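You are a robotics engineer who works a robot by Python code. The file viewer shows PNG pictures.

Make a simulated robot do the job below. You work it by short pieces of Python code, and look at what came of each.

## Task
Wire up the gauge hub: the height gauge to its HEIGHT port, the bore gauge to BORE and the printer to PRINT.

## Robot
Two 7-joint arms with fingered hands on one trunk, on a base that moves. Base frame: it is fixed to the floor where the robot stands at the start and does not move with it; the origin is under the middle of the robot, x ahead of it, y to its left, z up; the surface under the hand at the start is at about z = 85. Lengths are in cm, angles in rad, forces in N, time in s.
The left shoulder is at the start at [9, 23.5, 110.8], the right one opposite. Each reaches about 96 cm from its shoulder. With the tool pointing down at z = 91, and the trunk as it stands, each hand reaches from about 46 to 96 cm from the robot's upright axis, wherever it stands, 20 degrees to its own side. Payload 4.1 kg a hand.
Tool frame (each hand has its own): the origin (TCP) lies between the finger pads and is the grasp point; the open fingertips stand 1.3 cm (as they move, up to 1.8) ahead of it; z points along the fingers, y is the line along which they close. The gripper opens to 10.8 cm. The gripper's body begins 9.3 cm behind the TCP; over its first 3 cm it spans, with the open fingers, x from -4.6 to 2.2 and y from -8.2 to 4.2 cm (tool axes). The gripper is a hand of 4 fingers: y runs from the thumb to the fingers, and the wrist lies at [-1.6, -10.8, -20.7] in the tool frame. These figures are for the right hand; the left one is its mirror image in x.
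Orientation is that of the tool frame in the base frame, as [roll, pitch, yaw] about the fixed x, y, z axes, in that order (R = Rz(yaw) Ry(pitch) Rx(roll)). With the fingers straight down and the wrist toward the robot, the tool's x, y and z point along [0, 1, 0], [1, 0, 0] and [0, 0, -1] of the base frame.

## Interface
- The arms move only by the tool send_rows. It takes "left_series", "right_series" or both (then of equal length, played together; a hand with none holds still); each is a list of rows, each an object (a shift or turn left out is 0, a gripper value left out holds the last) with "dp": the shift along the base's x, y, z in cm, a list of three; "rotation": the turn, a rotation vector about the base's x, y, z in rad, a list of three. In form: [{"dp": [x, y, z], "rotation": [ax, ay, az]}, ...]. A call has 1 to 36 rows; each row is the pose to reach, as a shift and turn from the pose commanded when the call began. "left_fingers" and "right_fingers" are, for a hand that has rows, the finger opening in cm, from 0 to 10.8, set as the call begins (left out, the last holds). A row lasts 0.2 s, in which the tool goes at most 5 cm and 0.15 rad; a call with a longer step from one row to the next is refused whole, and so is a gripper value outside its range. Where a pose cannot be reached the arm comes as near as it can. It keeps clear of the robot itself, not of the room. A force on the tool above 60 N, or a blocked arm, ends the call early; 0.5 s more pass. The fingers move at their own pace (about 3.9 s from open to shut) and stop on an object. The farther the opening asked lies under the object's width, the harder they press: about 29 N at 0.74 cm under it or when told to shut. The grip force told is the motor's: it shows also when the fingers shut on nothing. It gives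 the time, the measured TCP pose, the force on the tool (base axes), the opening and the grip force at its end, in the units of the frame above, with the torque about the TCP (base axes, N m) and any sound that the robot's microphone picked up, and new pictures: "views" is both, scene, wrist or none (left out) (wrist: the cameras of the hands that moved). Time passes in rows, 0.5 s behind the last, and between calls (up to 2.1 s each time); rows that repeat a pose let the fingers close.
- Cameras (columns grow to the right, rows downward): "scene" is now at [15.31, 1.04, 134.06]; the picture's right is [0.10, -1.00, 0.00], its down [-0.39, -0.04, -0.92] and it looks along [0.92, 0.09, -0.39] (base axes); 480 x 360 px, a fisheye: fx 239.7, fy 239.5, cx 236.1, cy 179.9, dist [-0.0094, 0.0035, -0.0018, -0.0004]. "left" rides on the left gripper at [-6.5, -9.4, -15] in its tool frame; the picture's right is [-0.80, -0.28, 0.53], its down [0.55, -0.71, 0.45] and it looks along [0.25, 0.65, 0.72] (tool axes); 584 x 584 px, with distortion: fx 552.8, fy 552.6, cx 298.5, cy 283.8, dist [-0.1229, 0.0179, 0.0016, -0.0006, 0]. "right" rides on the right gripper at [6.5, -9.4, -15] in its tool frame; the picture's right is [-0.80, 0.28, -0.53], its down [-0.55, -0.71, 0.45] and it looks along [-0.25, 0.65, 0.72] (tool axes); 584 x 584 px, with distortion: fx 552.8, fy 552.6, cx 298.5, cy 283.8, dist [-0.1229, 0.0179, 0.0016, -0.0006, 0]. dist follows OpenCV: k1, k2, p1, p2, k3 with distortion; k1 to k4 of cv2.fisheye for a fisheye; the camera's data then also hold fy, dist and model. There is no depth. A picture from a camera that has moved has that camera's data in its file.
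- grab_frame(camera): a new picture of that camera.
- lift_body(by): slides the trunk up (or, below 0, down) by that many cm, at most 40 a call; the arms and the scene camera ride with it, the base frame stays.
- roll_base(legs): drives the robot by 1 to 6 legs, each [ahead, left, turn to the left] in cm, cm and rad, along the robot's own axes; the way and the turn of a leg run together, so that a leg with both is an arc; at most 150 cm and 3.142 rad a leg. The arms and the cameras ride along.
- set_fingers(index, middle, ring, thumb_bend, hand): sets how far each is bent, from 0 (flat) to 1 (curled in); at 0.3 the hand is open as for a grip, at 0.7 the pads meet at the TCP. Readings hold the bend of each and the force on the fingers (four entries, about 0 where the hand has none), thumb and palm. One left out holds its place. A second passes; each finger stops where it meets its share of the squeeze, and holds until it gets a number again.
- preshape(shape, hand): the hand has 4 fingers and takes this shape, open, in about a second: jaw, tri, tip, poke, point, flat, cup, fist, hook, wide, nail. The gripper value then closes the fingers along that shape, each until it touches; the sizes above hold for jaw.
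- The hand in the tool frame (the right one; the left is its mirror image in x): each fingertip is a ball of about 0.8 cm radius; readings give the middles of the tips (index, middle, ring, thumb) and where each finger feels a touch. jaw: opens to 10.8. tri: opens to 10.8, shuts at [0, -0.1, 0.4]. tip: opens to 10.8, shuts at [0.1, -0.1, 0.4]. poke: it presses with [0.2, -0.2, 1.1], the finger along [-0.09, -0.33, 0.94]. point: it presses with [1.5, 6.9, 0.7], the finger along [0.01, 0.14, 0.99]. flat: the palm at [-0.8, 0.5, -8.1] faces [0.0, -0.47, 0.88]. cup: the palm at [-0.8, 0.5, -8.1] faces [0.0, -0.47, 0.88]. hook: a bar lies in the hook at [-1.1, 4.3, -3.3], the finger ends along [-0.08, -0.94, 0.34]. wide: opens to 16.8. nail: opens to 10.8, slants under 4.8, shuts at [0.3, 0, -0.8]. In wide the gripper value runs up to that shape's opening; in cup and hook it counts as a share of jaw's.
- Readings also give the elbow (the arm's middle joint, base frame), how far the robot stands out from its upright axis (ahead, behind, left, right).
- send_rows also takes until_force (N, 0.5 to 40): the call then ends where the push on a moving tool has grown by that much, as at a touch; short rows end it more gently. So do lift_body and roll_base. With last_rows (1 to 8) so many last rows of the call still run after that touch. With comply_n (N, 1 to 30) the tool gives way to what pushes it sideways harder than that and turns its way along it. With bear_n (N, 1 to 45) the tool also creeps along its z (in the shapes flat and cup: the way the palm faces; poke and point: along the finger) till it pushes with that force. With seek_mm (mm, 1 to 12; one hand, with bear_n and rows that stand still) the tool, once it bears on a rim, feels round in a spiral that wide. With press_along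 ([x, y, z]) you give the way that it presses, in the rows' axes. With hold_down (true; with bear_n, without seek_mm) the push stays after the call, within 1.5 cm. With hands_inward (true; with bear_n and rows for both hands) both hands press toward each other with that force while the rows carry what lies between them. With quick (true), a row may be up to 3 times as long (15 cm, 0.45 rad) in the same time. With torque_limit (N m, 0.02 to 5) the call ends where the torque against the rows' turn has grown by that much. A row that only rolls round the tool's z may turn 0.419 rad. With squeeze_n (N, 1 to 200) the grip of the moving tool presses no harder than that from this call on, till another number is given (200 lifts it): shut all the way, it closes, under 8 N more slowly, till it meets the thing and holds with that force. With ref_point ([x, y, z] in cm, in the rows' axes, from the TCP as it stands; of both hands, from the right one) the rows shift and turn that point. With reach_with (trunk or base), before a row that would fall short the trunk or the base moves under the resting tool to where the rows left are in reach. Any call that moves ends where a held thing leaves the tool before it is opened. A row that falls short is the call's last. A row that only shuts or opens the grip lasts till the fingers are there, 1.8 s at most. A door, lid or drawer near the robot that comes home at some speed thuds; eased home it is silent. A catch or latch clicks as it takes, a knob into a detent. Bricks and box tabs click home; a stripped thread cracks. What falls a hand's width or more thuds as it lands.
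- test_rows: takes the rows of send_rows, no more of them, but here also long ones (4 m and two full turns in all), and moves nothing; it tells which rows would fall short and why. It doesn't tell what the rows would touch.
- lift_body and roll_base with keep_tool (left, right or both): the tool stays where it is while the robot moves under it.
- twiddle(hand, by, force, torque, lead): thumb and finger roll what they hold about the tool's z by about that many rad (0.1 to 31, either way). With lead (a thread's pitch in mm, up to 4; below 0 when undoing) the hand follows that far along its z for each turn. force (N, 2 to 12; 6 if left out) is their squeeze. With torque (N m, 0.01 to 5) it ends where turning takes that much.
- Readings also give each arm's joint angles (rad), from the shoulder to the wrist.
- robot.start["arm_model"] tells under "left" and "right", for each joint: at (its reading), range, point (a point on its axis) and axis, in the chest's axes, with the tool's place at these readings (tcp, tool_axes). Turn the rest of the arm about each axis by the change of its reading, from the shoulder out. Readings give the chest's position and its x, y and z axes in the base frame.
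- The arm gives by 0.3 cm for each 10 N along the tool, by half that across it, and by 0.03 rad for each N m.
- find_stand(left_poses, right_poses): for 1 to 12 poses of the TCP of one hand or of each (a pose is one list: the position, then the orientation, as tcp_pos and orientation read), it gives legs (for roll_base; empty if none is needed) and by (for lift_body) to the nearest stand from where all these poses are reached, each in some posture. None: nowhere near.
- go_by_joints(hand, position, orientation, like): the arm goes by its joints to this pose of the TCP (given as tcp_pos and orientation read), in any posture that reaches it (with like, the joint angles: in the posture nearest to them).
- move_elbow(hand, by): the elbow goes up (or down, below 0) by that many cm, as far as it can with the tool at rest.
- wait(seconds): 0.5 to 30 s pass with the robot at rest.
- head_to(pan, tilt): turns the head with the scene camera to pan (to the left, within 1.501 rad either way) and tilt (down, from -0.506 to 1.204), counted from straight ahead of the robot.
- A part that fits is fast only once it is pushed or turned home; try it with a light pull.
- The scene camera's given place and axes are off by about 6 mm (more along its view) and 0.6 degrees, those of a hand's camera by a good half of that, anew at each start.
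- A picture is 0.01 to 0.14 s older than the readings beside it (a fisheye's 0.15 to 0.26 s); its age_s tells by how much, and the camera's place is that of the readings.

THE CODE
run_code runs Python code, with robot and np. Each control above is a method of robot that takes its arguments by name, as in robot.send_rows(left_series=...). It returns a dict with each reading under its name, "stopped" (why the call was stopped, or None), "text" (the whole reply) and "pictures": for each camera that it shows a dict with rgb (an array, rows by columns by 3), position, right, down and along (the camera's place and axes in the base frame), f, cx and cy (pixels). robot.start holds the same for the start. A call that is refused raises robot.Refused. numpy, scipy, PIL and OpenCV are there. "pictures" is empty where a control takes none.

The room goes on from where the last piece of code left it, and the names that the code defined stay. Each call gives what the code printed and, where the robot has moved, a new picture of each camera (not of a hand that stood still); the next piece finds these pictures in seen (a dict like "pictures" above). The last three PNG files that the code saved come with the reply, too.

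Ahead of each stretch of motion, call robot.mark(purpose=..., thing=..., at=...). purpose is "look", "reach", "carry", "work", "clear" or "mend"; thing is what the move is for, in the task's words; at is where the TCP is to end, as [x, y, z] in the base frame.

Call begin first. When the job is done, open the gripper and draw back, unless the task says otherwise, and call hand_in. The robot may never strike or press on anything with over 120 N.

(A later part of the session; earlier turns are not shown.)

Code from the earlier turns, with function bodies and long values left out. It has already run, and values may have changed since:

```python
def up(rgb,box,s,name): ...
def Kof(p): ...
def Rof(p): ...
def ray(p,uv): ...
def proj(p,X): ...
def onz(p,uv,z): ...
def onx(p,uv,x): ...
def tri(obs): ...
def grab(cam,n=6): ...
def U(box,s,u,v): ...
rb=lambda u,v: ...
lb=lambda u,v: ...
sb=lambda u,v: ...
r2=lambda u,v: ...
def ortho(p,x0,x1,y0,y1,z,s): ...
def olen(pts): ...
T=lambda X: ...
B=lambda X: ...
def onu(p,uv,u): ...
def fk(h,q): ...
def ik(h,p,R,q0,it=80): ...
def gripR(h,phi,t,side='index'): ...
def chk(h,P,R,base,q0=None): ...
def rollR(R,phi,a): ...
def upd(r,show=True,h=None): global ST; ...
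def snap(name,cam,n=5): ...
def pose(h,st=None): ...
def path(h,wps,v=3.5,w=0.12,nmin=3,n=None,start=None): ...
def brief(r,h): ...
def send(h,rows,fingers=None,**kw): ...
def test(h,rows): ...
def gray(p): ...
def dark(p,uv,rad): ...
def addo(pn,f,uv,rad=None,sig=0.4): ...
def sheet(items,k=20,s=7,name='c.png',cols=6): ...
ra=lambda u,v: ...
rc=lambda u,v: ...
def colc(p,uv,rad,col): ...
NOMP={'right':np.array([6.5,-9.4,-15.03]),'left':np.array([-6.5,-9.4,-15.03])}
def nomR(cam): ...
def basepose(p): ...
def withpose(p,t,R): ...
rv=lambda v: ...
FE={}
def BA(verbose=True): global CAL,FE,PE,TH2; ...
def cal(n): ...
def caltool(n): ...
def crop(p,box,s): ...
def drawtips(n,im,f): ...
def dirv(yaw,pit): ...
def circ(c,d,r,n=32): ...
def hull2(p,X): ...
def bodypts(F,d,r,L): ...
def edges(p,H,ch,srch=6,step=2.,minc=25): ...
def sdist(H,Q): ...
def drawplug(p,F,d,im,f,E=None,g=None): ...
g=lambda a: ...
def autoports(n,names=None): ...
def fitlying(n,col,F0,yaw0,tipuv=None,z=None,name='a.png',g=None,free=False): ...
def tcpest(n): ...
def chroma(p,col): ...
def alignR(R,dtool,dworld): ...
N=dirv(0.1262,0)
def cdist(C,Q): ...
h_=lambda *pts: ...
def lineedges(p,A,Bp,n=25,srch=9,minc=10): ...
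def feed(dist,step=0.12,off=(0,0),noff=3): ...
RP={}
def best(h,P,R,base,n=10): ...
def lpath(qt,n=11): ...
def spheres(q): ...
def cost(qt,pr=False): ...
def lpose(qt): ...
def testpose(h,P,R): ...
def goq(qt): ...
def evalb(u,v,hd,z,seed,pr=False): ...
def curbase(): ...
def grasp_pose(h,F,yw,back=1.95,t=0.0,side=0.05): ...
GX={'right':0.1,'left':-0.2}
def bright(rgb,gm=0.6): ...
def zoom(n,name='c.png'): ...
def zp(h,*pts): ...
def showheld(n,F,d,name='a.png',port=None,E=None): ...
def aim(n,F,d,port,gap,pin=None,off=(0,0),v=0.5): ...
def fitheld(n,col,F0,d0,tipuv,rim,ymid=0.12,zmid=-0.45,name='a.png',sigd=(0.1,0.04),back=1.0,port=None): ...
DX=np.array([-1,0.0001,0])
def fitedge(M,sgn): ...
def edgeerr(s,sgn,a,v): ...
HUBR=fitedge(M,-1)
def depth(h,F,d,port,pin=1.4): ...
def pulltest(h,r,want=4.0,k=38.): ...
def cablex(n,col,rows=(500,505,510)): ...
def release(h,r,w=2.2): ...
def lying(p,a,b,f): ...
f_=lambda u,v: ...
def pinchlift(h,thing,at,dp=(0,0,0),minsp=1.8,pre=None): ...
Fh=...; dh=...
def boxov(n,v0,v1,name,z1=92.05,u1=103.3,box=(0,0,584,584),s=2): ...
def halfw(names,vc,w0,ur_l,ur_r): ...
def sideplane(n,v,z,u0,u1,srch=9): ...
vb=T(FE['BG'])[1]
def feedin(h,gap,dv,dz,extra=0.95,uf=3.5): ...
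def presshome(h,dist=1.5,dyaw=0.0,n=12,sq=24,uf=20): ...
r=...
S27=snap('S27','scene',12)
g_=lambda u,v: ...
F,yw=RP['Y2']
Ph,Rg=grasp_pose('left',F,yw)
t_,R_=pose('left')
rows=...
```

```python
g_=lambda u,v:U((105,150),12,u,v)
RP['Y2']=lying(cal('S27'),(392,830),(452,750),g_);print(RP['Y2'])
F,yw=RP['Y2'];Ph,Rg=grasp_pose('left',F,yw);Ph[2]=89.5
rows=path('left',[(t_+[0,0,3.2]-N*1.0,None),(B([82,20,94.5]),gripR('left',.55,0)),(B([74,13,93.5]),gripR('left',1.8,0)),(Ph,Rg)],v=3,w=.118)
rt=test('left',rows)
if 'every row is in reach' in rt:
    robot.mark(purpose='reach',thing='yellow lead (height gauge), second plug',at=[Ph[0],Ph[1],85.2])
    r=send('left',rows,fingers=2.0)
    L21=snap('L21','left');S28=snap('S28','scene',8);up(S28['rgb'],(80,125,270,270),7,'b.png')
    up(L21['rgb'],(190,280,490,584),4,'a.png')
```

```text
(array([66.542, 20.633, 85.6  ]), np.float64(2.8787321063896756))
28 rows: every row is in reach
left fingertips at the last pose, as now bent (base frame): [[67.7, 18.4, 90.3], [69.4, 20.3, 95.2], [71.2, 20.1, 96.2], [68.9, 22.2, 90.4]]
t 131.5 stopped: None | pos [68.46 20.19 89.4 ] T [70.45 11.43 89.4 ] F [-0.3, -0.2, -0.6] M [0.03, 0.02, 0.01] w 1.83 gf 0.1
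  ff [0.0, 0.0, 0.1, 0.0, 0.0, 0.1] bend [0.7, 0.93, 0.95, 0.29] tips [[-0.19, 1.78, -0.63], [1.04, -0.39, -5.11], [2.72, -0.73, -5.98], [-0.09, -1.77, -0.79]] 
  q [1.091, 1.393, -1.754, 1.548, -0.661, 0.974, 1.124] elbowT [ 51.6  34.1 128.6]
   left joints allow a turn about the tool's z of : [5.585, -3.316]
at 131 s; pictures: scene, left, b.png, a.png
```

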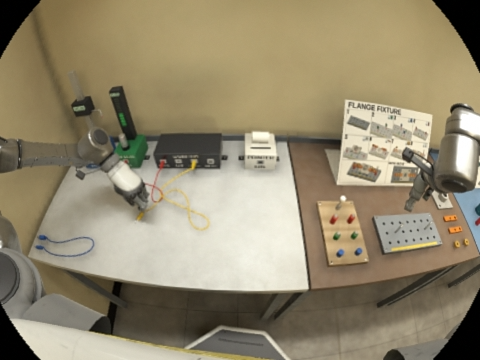

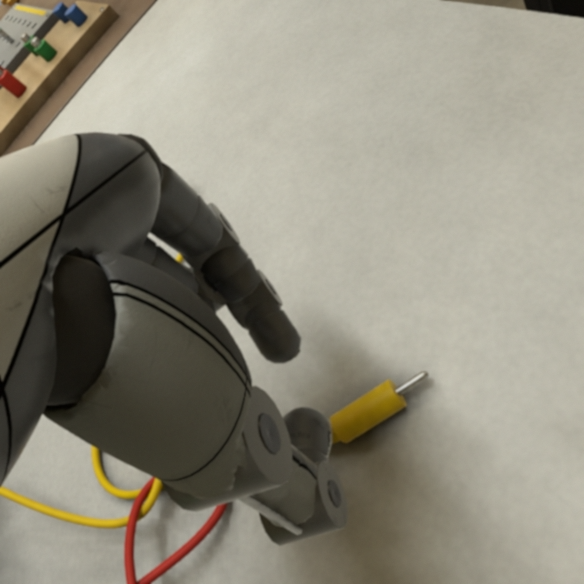

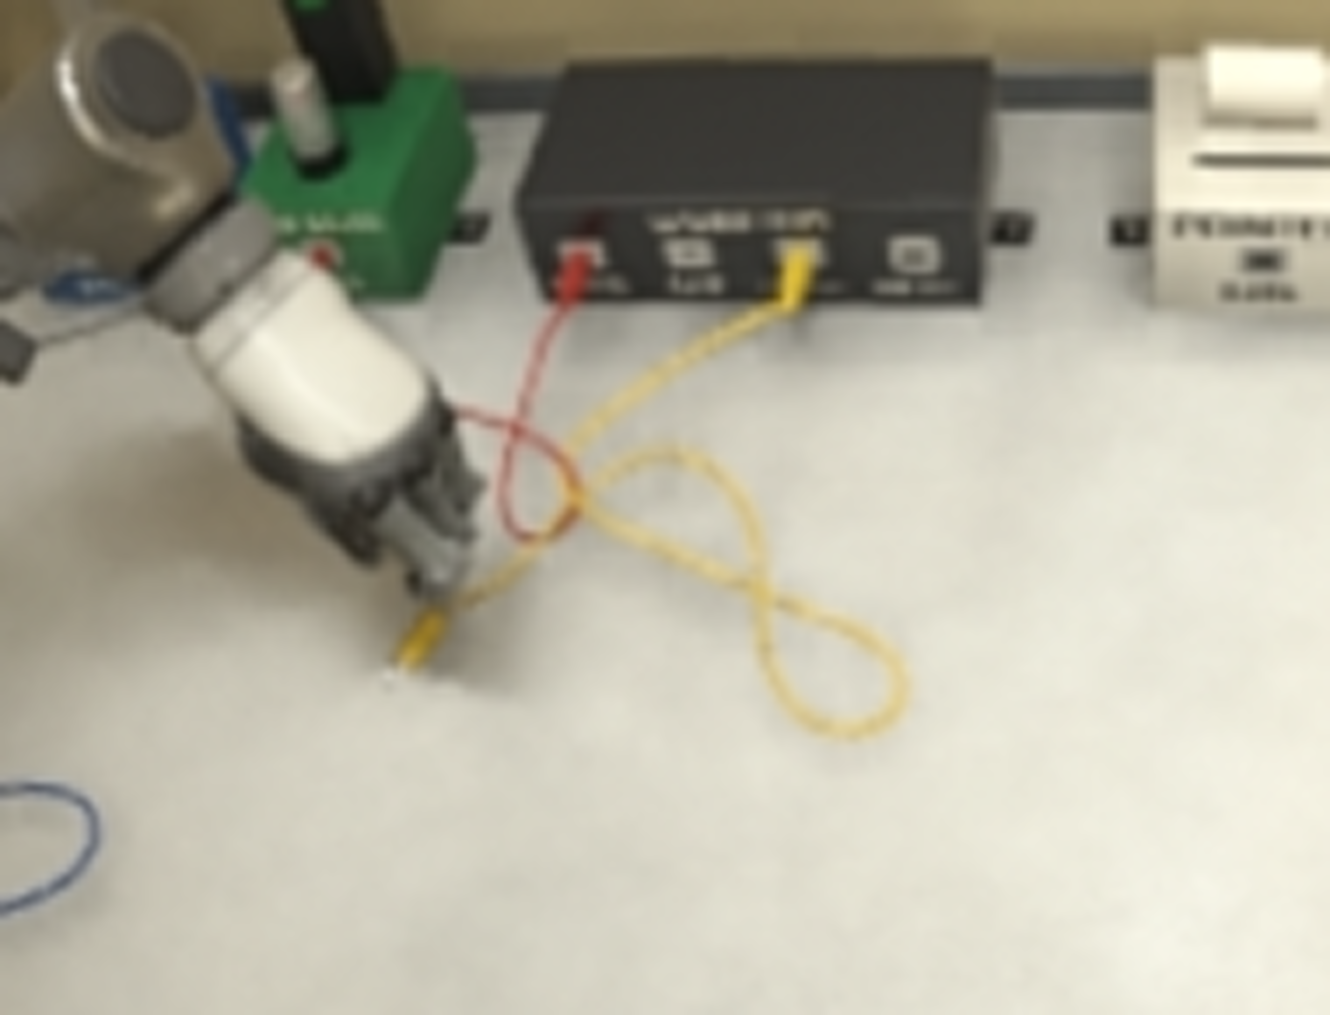

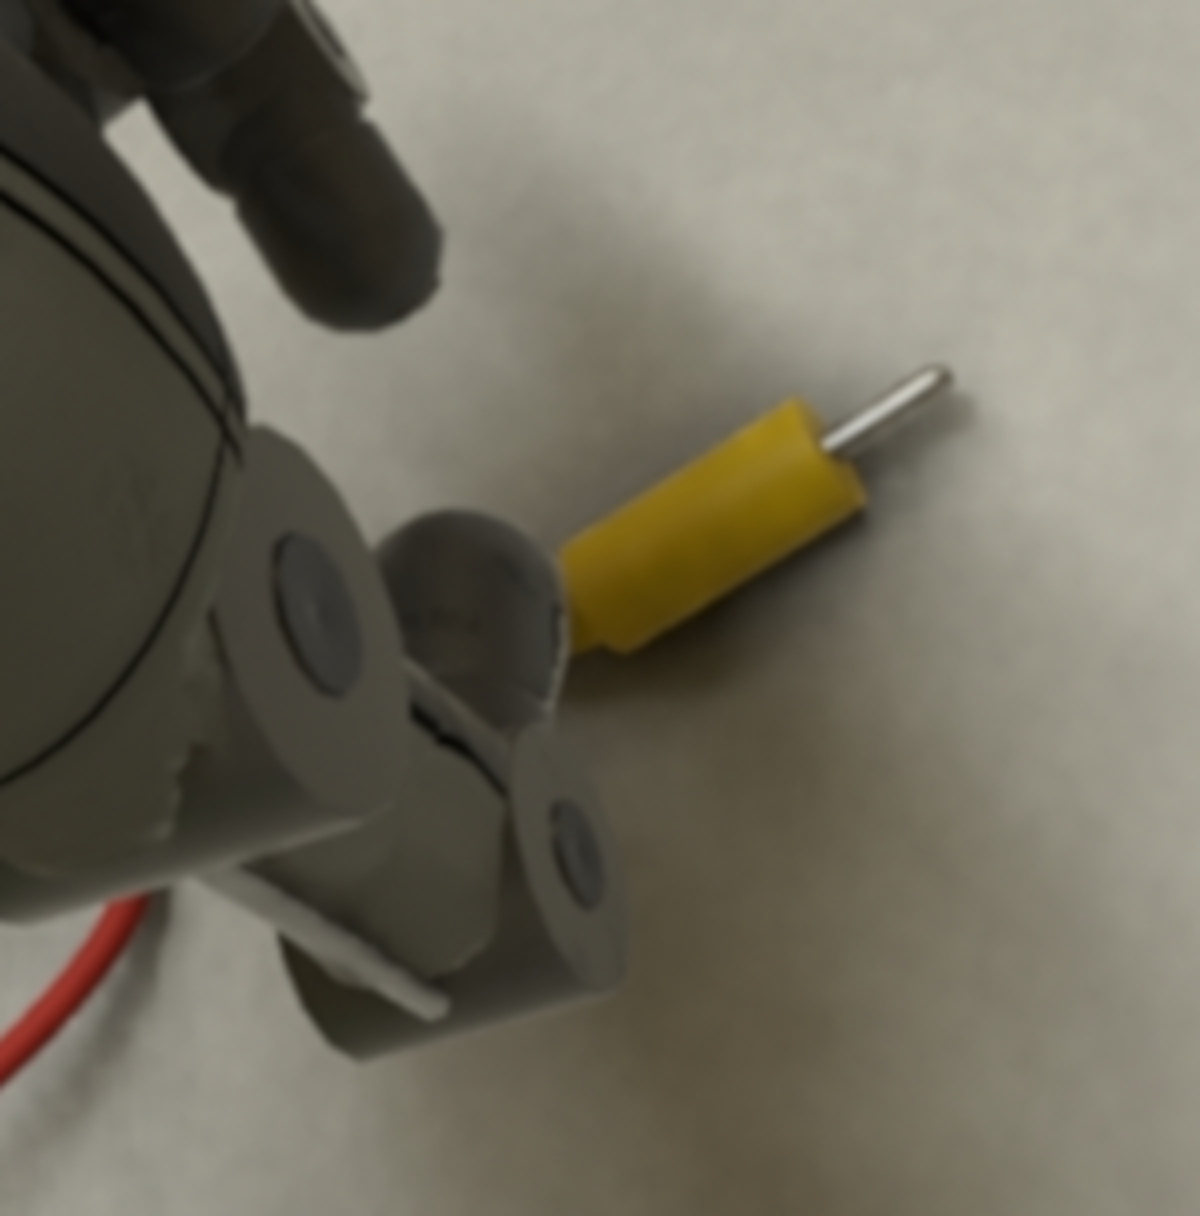

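```python
f_=lambda u,v:U((190,280),4,u,v)
F,yw=fitlying('L21','y',onz(cal('L21'),f_(832,450),85.6),2.88,tipuv=f_(950,373),name='b.png')
Pg,Rg=grasp_pose('left',F,yw,back=2.0,side=-0.13);Pg[2]=85.45
r=send('left',path('left',[(Pg+[0,0,1.6],Rg),(Pg,Rg)],v=1.0,start=tcpest('L21')))
L22=snap('L22','left');Fb,yb=fitlying('L22','y',F,yw,name='b.png');t_,R_=tcpest('L22');e=R_.T@(Fb-dirv(yw,0)*2.0-t_)-[0,.12,0];print('offset in tool',e)
dp=R_@[e[0],e[1],0];dp[2]=0
if np.linalg.norm(dp)>.45: dp*=0
r=send('left',[{'dp':dp.tolist()}]*4,bear_n=3)
r=pinchlift('left','yellow lead plug to the height gauge',FE['HG']-N*2,pre='L23')
L24=snap('L24','left');zoom('L24')
```

```text
L21 front [66.312 20.581 85.624] T [68.373 12.085 85.624] yaw 2.916670458365498 r 0.6171115195593423 67
t 132.9 stopped: None | pos [68.32 20.31 85.33] T [70.33 11.56 85.33] F [0.4, 0.0, -0.8] M [-0.03, 0.02, 0.04] w 1.83 gf 0.0
  ff [0.0, 0.0, 0.1, 0.0, 0.1, 0.1] bend [0.7, 0.93, 0.95, 0.29] tips [[-0.19, 1.78, -0.63], [1.04, -0.39, -5.11], [2.72, -0.73, -5.98], [-0.09, -1.77, -0.79]] 
  q [1.002, 1.358, -1.738, 1.513, -0.627, 0.892, 1.07] elbowT [ 51.7  34.2 126.4]
   left joints allow a turn about the tool's z of : [5.934, -3.491]
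L22 front [66.255 20.596 85.624] T [68.318 12.107 85.624] yaw 2.874432904760898 r 0.6295995072641648 64
offset in tool [ 0.004 -0.019 -0.13 ]
t 134.0 stopped: None | pos [68.31 20.06 85.2 ] T [70.29 11.32 85.2 ] F [-0.1, 0.3, 2.7] M [-0.03, 0.02, 0.0] w 1.86 gf 0.0
  ff [1.8, 0.1, 0.1, 0.0, 0.0, 0.0] bend [0.71, 0.93, 0.95, 0.29] tips [[-0.19, 1.78, -0.63], [1.04, -0.39, -5.11], [2.72, -0.73, -5.98], [-0.09, -1.77, -0.79]] 
  q [0.997, 1.349, -1.738, 1.506, -0.625, 0.888, 1.066] elbowT [ 51.5  34.2 126.2]
   left_mean force : [-0.06, -0.13, 0.17]
   left_touch : [[-0.54, 1.5, 0.19], None, None, None]
   right_mean force : [0.21, 0.07, 0.13]
   left joints allow a turn about the tool's z of : [5.934, -3.491]
t 136.0 stopped: None | pos [68.35 20.23 85.11] T [70.35 11.48 85.11] F [-0.5, 0.0, 1.5] M [-0.03, 0.0, -0.03] w 0.73 gf 4.7
  ff [5.1, 0.0, 0.0, 0.0, 4.9, 0.0] bend [0.72, 0.99, 1.0, 0.29] tips [[-0.34, 1.2, -0.8], [0.91, -0.28, -6.02], [2.7, -0.55, -6.91], [-0.19, -1.13, -0.87]] 
  q [0.995, 1.347, -1.738, 1.504, -0.623, 0.89, 1.065] elbowT [ 51.6  34.2 126.3]
   left_mean force : [0.1, -0.23, 1.77]
   left_touch : [[-0.28, 0.74, -0.54], None, None, [-0.26, -0.56, -0.75]]
   right_mean force : [-0.03, -0.18, -0.01]
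   left joints allow a turn about the tool's z of : [5.934, -3.491]
t 137.7 stopped: None | pos [68.48 20.28 88.48] T [70.49 11.51 88.48] F [-0.3, 0.6, 0.5] M [-0.01, 0.02, -0.04] w 0.51 gf 14.1
  ff [12.2, 0.0, 0.0, 0.0, 11.8, 0.1] bend [0.72, 1.0, 1.0, 0.28] tips [[-0.34, 1.2, -0.8], [0.9, -0.23, -6.27], [2.82, -0.53, -7.1], [-0.15, -1.04, -0.88]] 
  q [1.045, 1.401, -1.73, 1.559, -0.644, 0.922, 1.115] elbowT [ 50.8  34.8 128.4]
   left_touch : [[-0.12, 0.76, -0.58], None, None, [-0.22, -0.4, -0.66]]
   left joints allow a turn about the tool's z of : [5.76, -3.316]
at 138 s; pictures: scene, left, b.png, c.png
```

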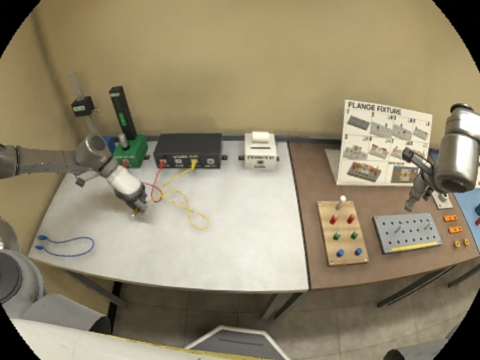

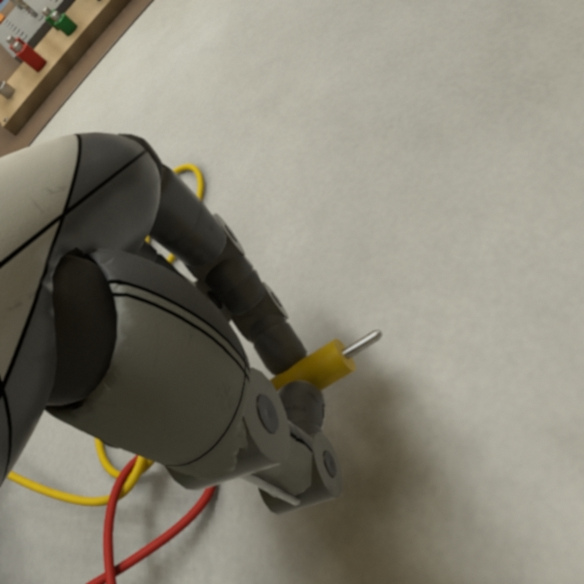

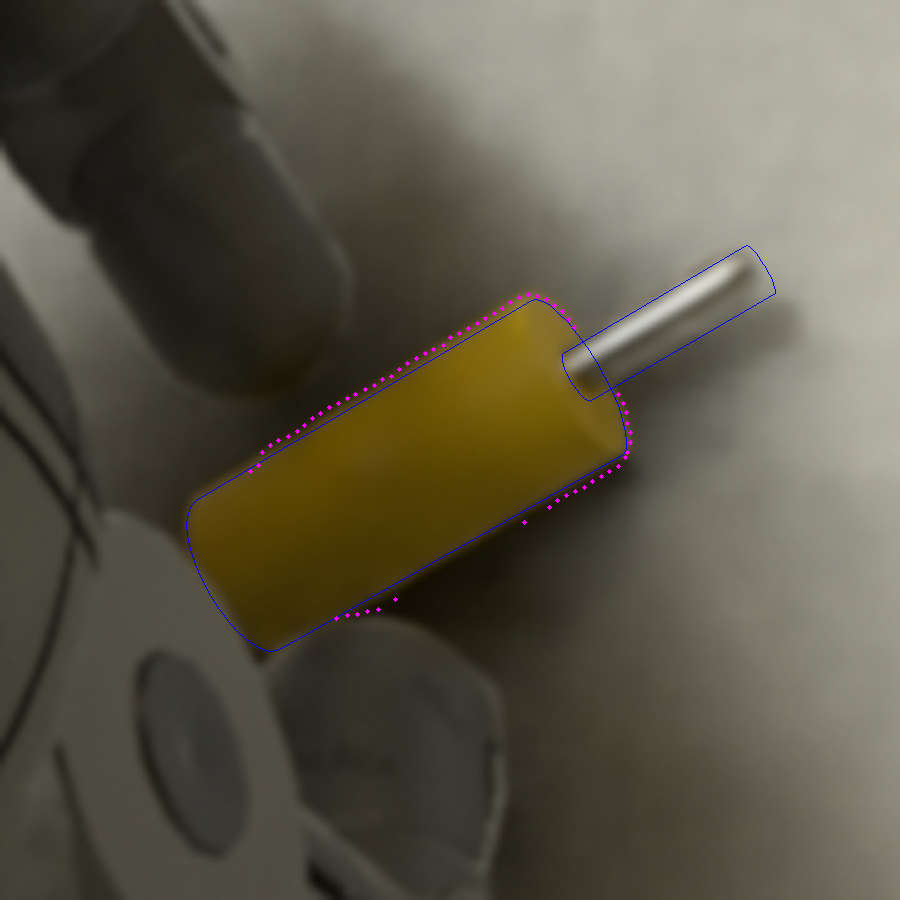

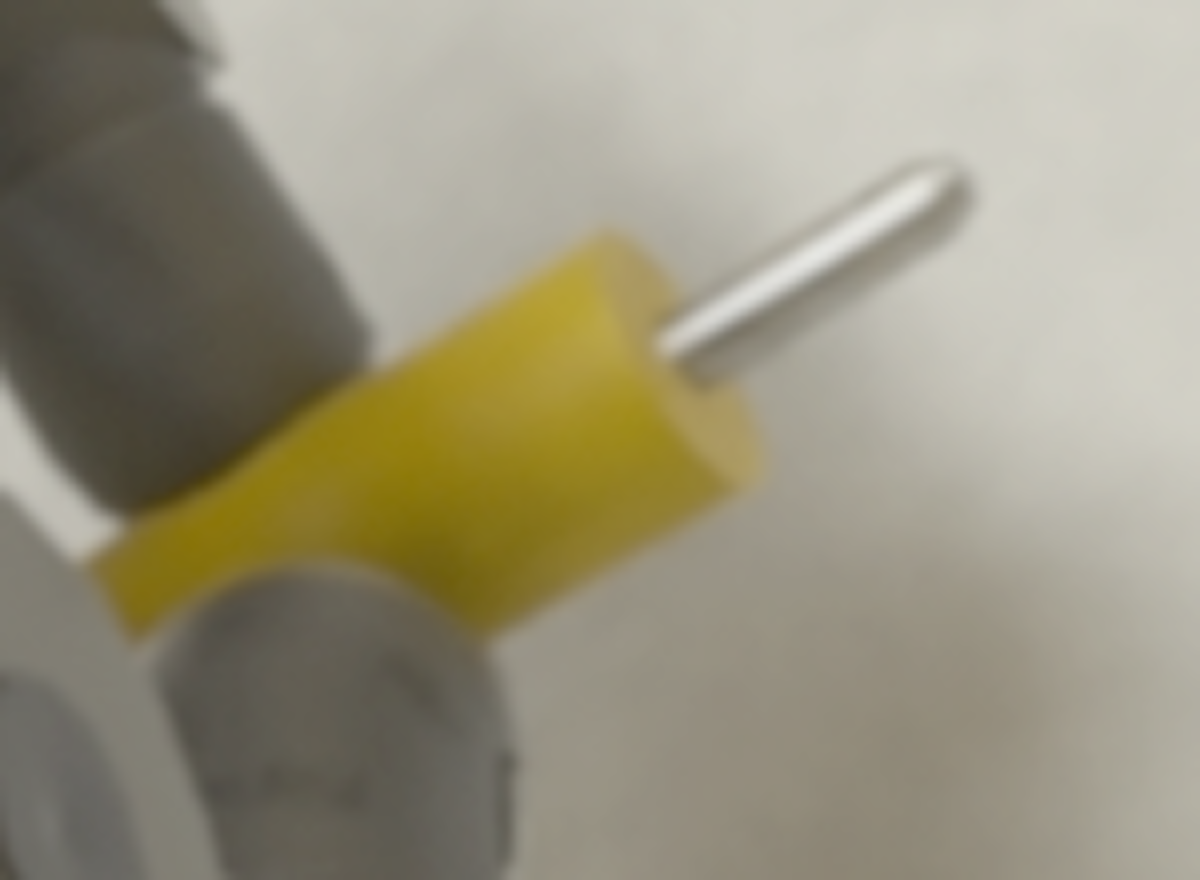

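```python
GX['left']=-0.22
Fh,dh=fitheld('L24','y',np.array([-2.05,.1,-.4]),DX,zp('left',(962,176)),zp('left',(607,228),(645,255),(680,300),(750,410),(768,455),(752,484),(710,460),(665,400),(615,310),(600,262)),ymid=0.1,zmid=-0.42,sigd=(.15,.06))
rows=path('left',[(B([70.5,18,89]),gripR('left',2.15,0)),(B([72.5,31,89]),gripR('left',1.62,0))],v=2.2,w=0.11)
rt=test('left',rows)
r=send('left',rows)
S29=snap('S29','scene',8);up(S29['rgb'],(80,125,270,270),7,'b.png');L25=snap('L25','left');showheld('L25',Fh,dh)
```

```text
L24 in tool: front [-2.075  0.098 -0.381] dir [-1.    -0.01   0.007] tip [-3.475  0.084 -0.371] grip pt [-0.22   0.115 -0.395] r [0.574 0.588]
   world(T): dir [-0.938  0.347 -0.017] tip [67.12  12.568 88.916] port 
15 rows: every row is in reach
left fingertips at the last pose, as now bent (base frame): [[66.7, 40.1, 89.8], [68.1, 39.0, 95.4], [68.5, 37.1, 96.2], [68.9, 40.1, 90.0]]
t 141.2 stopped: None | pos [67.87 39.96 89.11] T [72.35 31.11 89.11] F [-0.6, 0.0, -0.8] M [0.01, 0.0, -0.03] w 0.51 gf 13.5
  ff [11.7, 0.0, 0.0, 0.0, 11.4, 0.1] bend [0.72, 1.0, 1.0, 0.28] tips [[-0.34, 1.2, -0.8], [0.9, -0.23, -6.27], [2.82, -0.53, -7.1], [-0.15, -1.04, -0.88]] 
  q [1.175, 1.29, -1.843, 1.063, -1.157, 1.587, -0.084] elbowT [ 55.1  31.6 128.7]
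   left_touch : [[-0.23, 0.73, -0.62], None, None, [-0.25, -0.41, -0.65]]
   left joints allow a turn about the tool's z of : [3.84, -5.411]
   world(T): dir [ 0.089  0.996 -0.003] tip [72.543 34.531 89.54 ] port
at 142 s; pictures: scene, left, b.png, a.png
```

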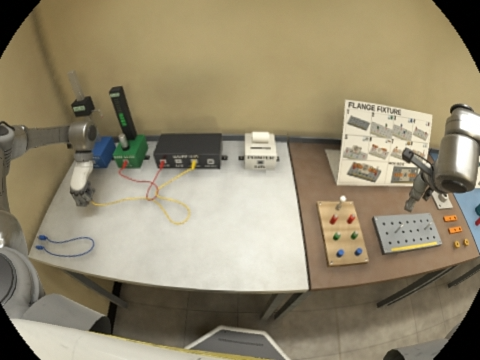

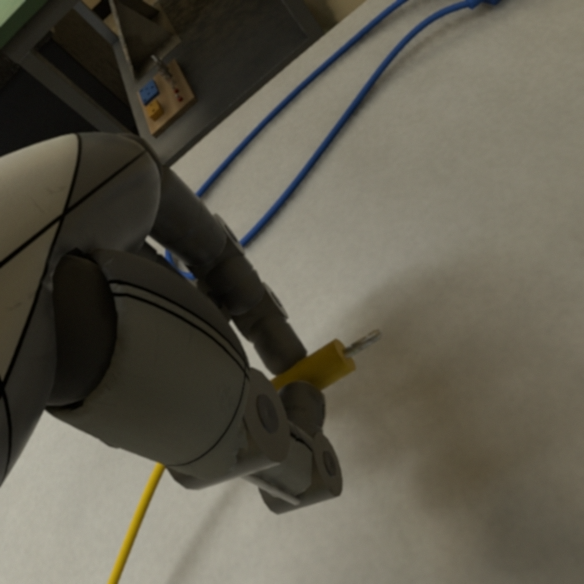

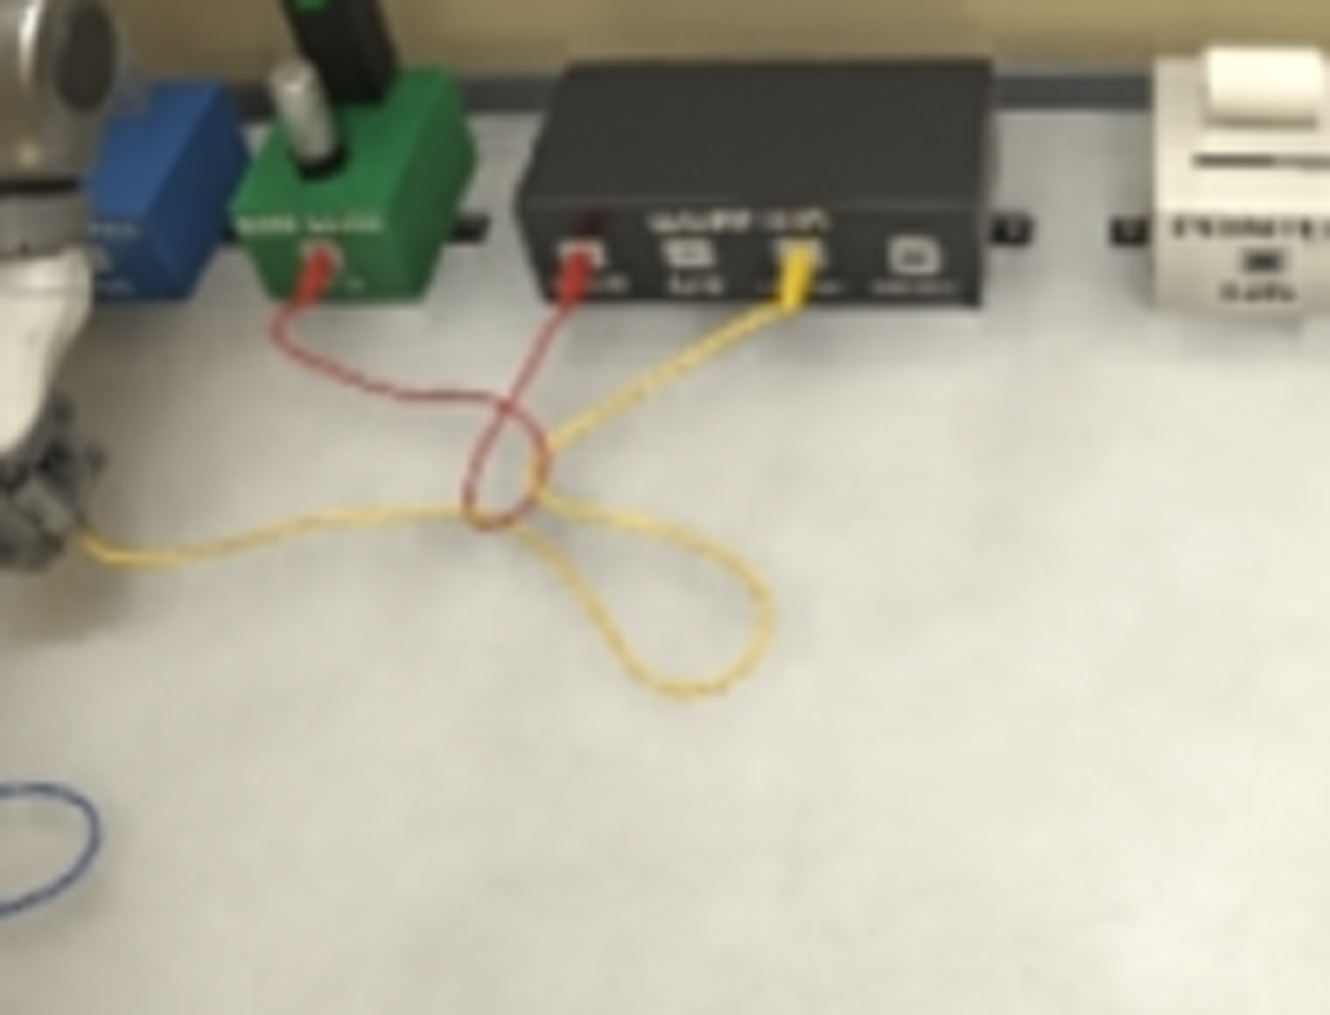

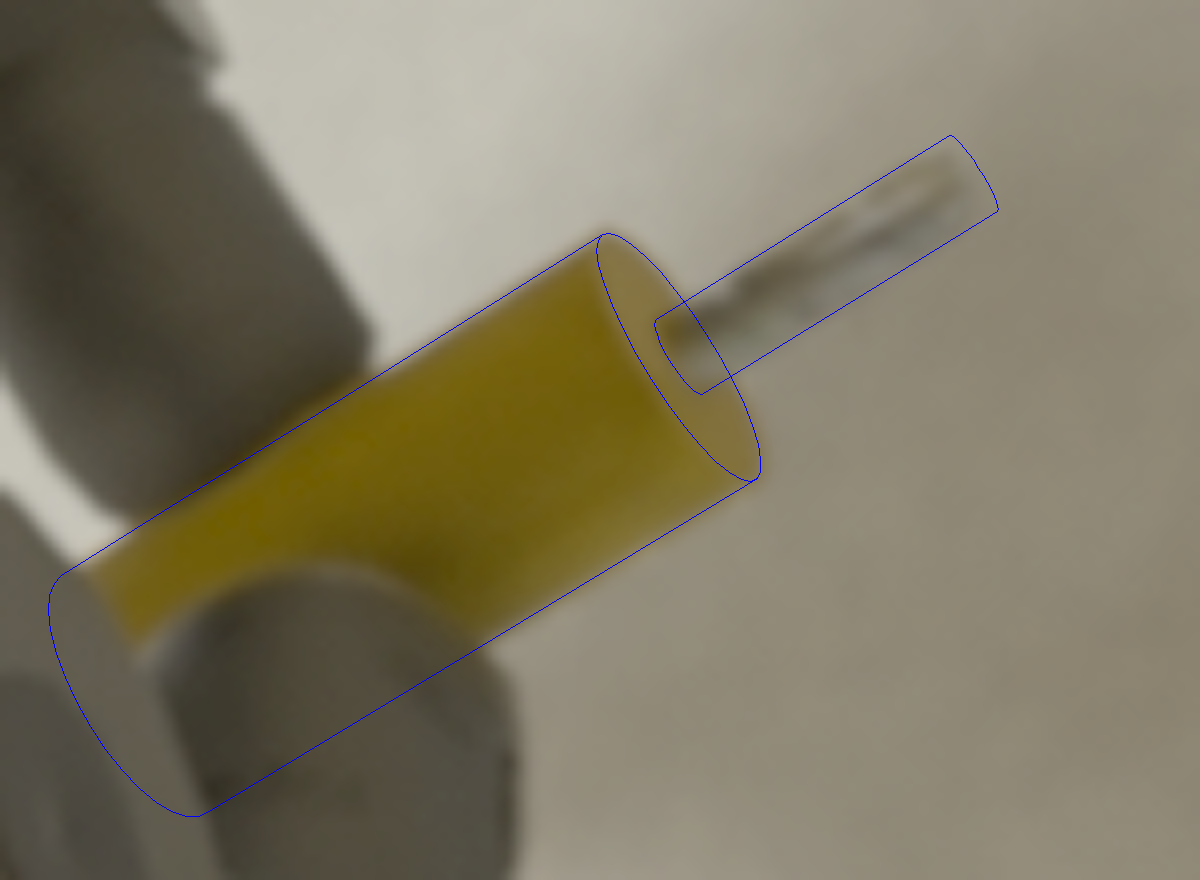

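```python
print('scriber tip',T(tri([(cal('L1'),np.array([284,343.])),(cal('S0'),sb(457,226))])[0]),'bend',T(tri([(cal('L1'),np.array([265,332.])),(cal('S0'),sb(455,197))])[0]))
Ri=alignR(gripR('left',0.1258,0),dh,N)
Ppre=FE['HG']-N*1.3-Ri@(Fh+dh*1.4)
rows=path('left',[(B([77,39,89.2]),gripR('left',1.0,0)),(Ppre-N*3.5+B([0,.8,0.2]),gripR('left',0.3,0)),(Ppre,Ri)],v=2.0,w=0.11,start=tcpest('L25'))
t_,R_=pose('left');cams=np.array([T(t_+q['dp']+rv(q['rotation'])@R_@NOMP['left']) for q in rows]);print('camera',cams[::3].round(1),cams[-1])
rt=test('left',rows+[{'dp':(np.array(rows[-1]['dp'])+N*3.6).tolist(),'rotation':rows[-1]['rotation']}])
if 'every row is in reach' in rt:
    r=send('left',rows)
    L26=snap('L26','left',8);S30=snap('S30','scene',8);zoom('L26');up(S30['rgb'],(60,125,250,270),7,'b.png');showheld('L26',Fh,dh,port='HG')
```

```text
scriber tip [ 99.164  31.571 104.886] bend [ 99.111  31.522 107.804]
camera [[ 82.7  37.1 104.2]
 [ 86.5  38.9 104.2]
 [ 89.1  36.8 104.2]
 [ 90.4  33.2 104. ]
 [ 92.6  30.  103.7]] [ 93.071  29.615 103.69 ]
15 rows: every row is in reach
left fingertips at the last pose, as now bent (base frame): [[84.7, 51.1, 89.4], [83.7, 49.6, 94.8], [81.9, 49.0, 95.6], [84.9, 48.9, 89.5]]
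t 145.2 stopped: None | pos [81.01 49.48 88.37] T [86.59 38.91 88.37] F [-0.1, -0.3, -0.5] M [0.01, 0.01, 0.04] w 0.55 gf 13.8
  ff [11.4, 0.1, 0.1, 0.0, 11.4, 0.0] bend [0.73, 1.0, 1.0, 0.28] tips [[-0.46, 1.08, -0.74], [0.9, -0.23, -6.27], [2.82, -0.53, -7.1], [-0.25, -0.9, -0.94]] 
  q [1.257, 1.206, -1.887, 0.944, -1.761, 1.117, -1.241] elbowT [ 57.5  29.1 128.9]
   left_touch : [[-0.36, 0.71, -0.65], None, None, [-0.24, -0.39, -0.77]]
   left joints allow a turn about the tool's z of : [1.047, -0.698]
   world(T): dir [ 1.     0.003 -0.004] tip [90.06  38.995 88.846] port [91.361 39.019 89.053]
at 145 s; pictures: scene, left, c.png, b.png, a.png
```

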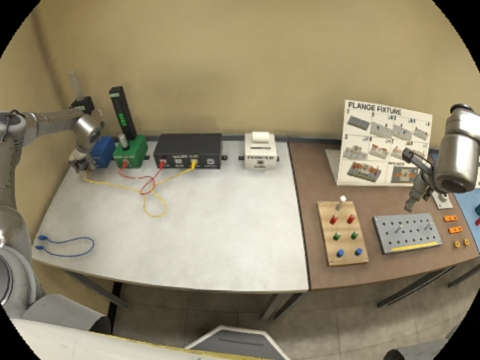

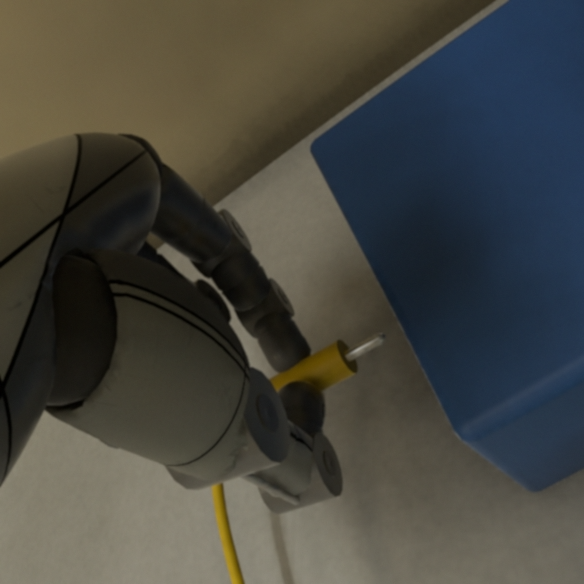

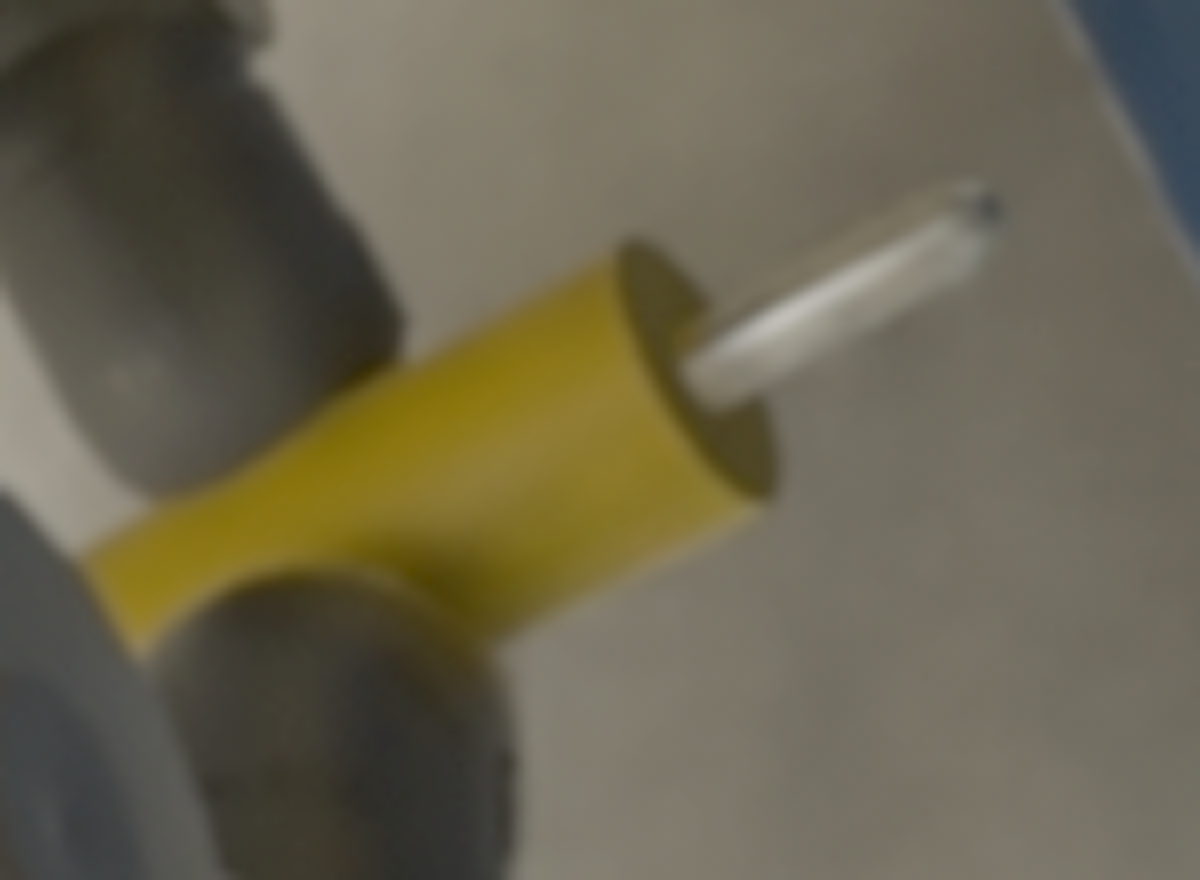

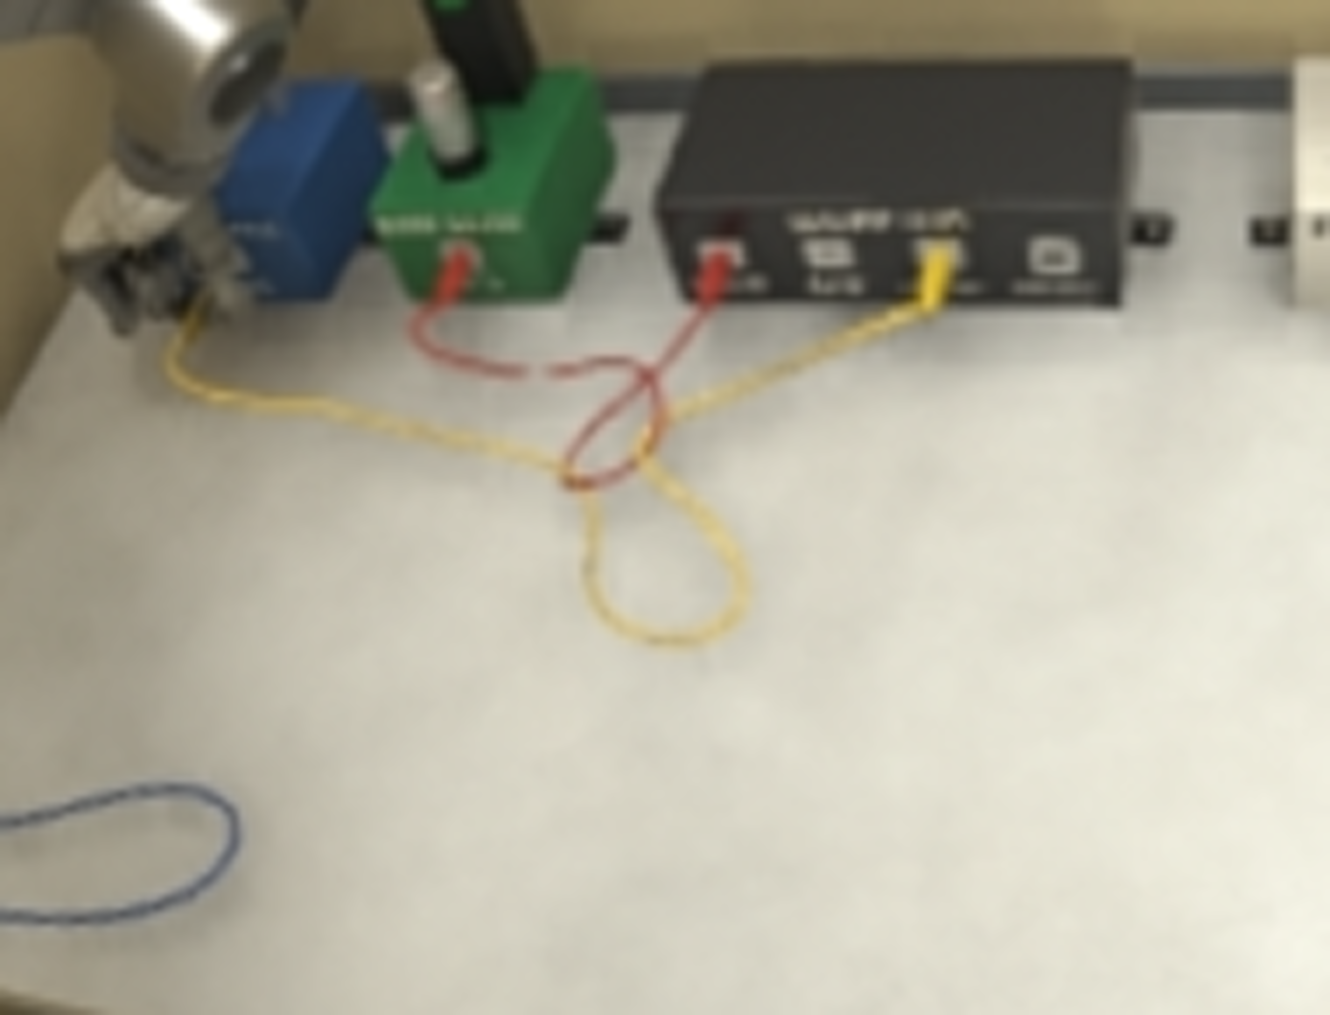

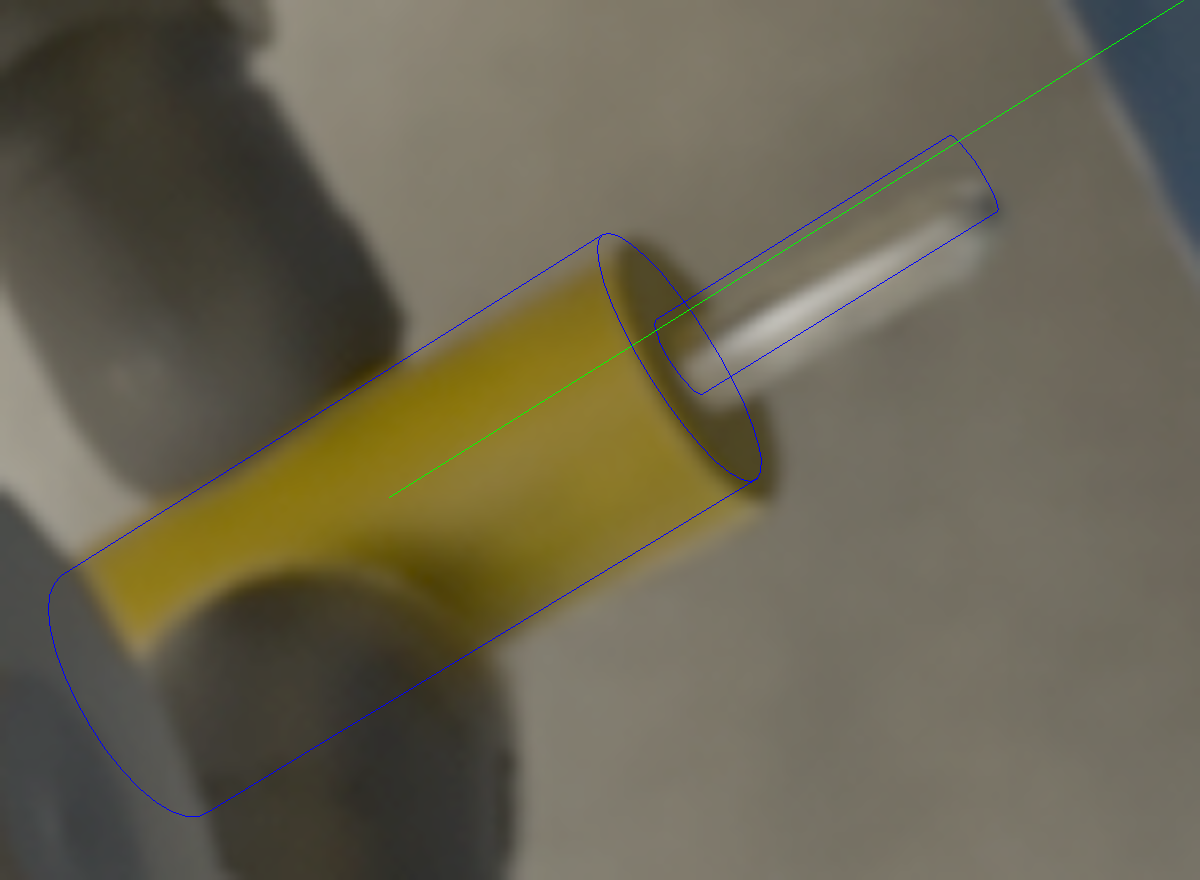

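```python
GX['left']=-0.3
Fh,dh=fitheld('L26','y',Fh,dh,zp('left',(988,205)),zp('left',(632,238),(670,257),(708,303),(762,405),(778,460),(763,503),(720,475),(675,412),(632,325),(617,270)),ymid=0.12,zmid=-0.42,sigd=(.15,.08),port='HG')
vh=T(FE['HG'])[1]
def bottomedge(n,v,u0,u1):
    p=cal(n);E=lineedges(p,B([u0,v,85.15]),B([u1,v,85.15]),srch=7); d=T(ray(p,E));o=T(p['position']);a=np.arctan2(d[:,1],-d[:,2]); am=np.median(a)
    r_=HUBR[2];vv=o[1]+np.tan(am)*(o[2]-85.04-r_)+r_/np.cos(am)-r_;print(n,len(E),'angle',round(am,3),'mad',round(np.median(abs(a-am)),5),'right face v',round(vv,3),'half',round(vh-vv,3))
bottomedge('L0',vh-5.5,92.2,95.5);bottomedge('L1',vh-5.5,92.2,95.5);bottomedge('L26',vh-5.5,92.2,93.5)
halfw(['L26'],vh,5.5,(92.2,98),(95,96))
```

```text
L26 in tool: front [-2.131 -0.018 -0.395] dir [-0.997 -0.076 -0.011] tip [-3.527 -0.125 -0.41 ] grip pt [-0.3    0.122 -0.375] r [0.573 0.587]
   world(T): dir [ 0.998 -0.064  0.015] tip [90.115 38.786 88.886] port [91.361 39.019 89.053]
L0 25 angle 0.261 mad 0.00019 right face v 33.568 half 5.452
L1 25 angle 0.25 mad 0.00011 right face v 33.57 half 5.45
L26 14 angle 0.208 mad 0.00015 right face v 33.433 half 5.586
L26 25 angle 0.9387 mad 0.00038 v at z 45.145
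   side 1 edge offset to the left 0.1
L26 -1 none
at 145 s; pictures: a.png
```

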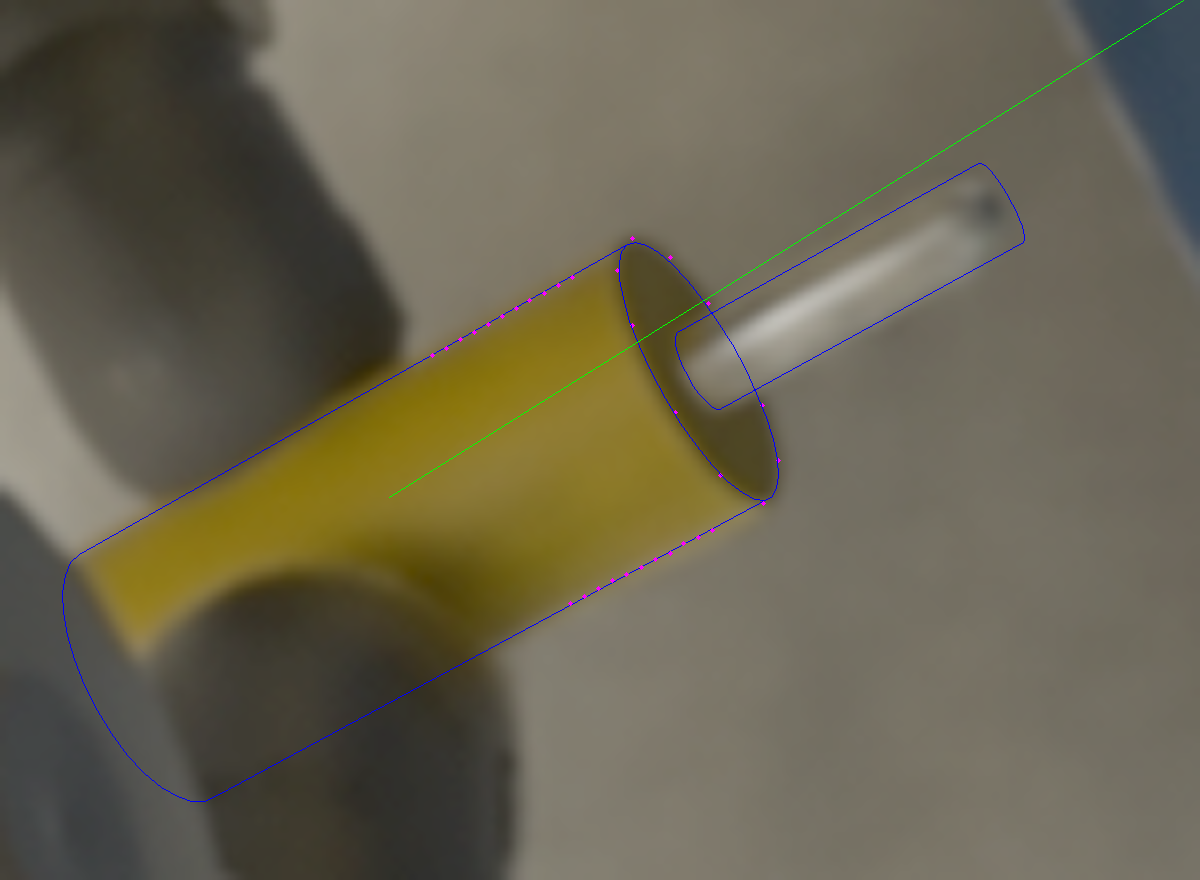

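```python
vh=vb
for n in ('L19','L20'):
    bottomedge(n,vb-5,92.2,93.3);halfw([n],vb,4.985,(91.9,93) if n=='L19' else (97,100),(95,96))
vh=T(FE['HG'])[1]
```

```text
L19 25 angle 0.167 mad 0.00017 right face v 17.971 half 5.028
L19 21 angle 0.8587 mad 0.00028 v at z 28.288
   side 1 edge offset to the left -0.123
L19 -1 none
L20 25 angle 0.16 mad 0.00014 right face v 17.974 half 5.025
L20 25 angle 0.8542 mad 0.00012 v at z 28.402
   side 1 edge offset to the left -0.004
L20 -1 none
at 145 s; pictures: none, as the robot has not moved
```

```python
robot.mark(purpose='work',thing='yellow lead plug into the height gauge',at=(FE['HG']-N*2.1-[0,0,.4]).round(1).tolist())
r=send('left',aim('L26',Fh,dh,'HG',0.85,off=(-.09,.09)))
L27=snap('L27','left',8);showheld('L27',Fh,dh,port='HG')
bottomedge('L27',vh-5.5,92.2,93.5);halfw(['L27'],vh,5.5,(92.2,98),(95,96))
```

```text
t 146.0 stopped: None | pos [81.38 49.34 88.93] T [86.94 38.72 88.93] F [0.0, -0.5, 0.2] M [0.02, 0.0, 0.02] w 0.44 gf 14.1
  ff [11.5, 0.0, 0.1, 0.1, 11.3, 0.0] bend [0.72, 1.0, 1.0, 0.28] tips [[-0.44, 1.19, -0.7], [0.9, -0.23, -6.27], [2.82, -0.53, -7.1], [-0.25, -0.9, -0.94]] 
  q [1.258, 1.176, -1.881, 0.888, -1.733, 1.169, -1.236] elbowT [ 58.7  28.  128.7]
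   left_touch : [[-0.33, 0.66, -0.65], None, None, [-0.26, -0.4, -0.63]]
   left joints allow a turn about the tool's z of : [1.222, -0.524]
   world(T): dir [ 1.    -0.002  0.003] tip [90.517 38.889 89.329] port [91.361 39.019 89.053]
L27 23 angle 0.196 mad 7e-05 right face v 33.523 half 5.496
L27 25 angle 0.9106 mad 0.00015 v at z 44.975
   side 1 edge offset to the left -0.032
L27 -1 none
at 146 s; pictures: scene, left, a.png
```

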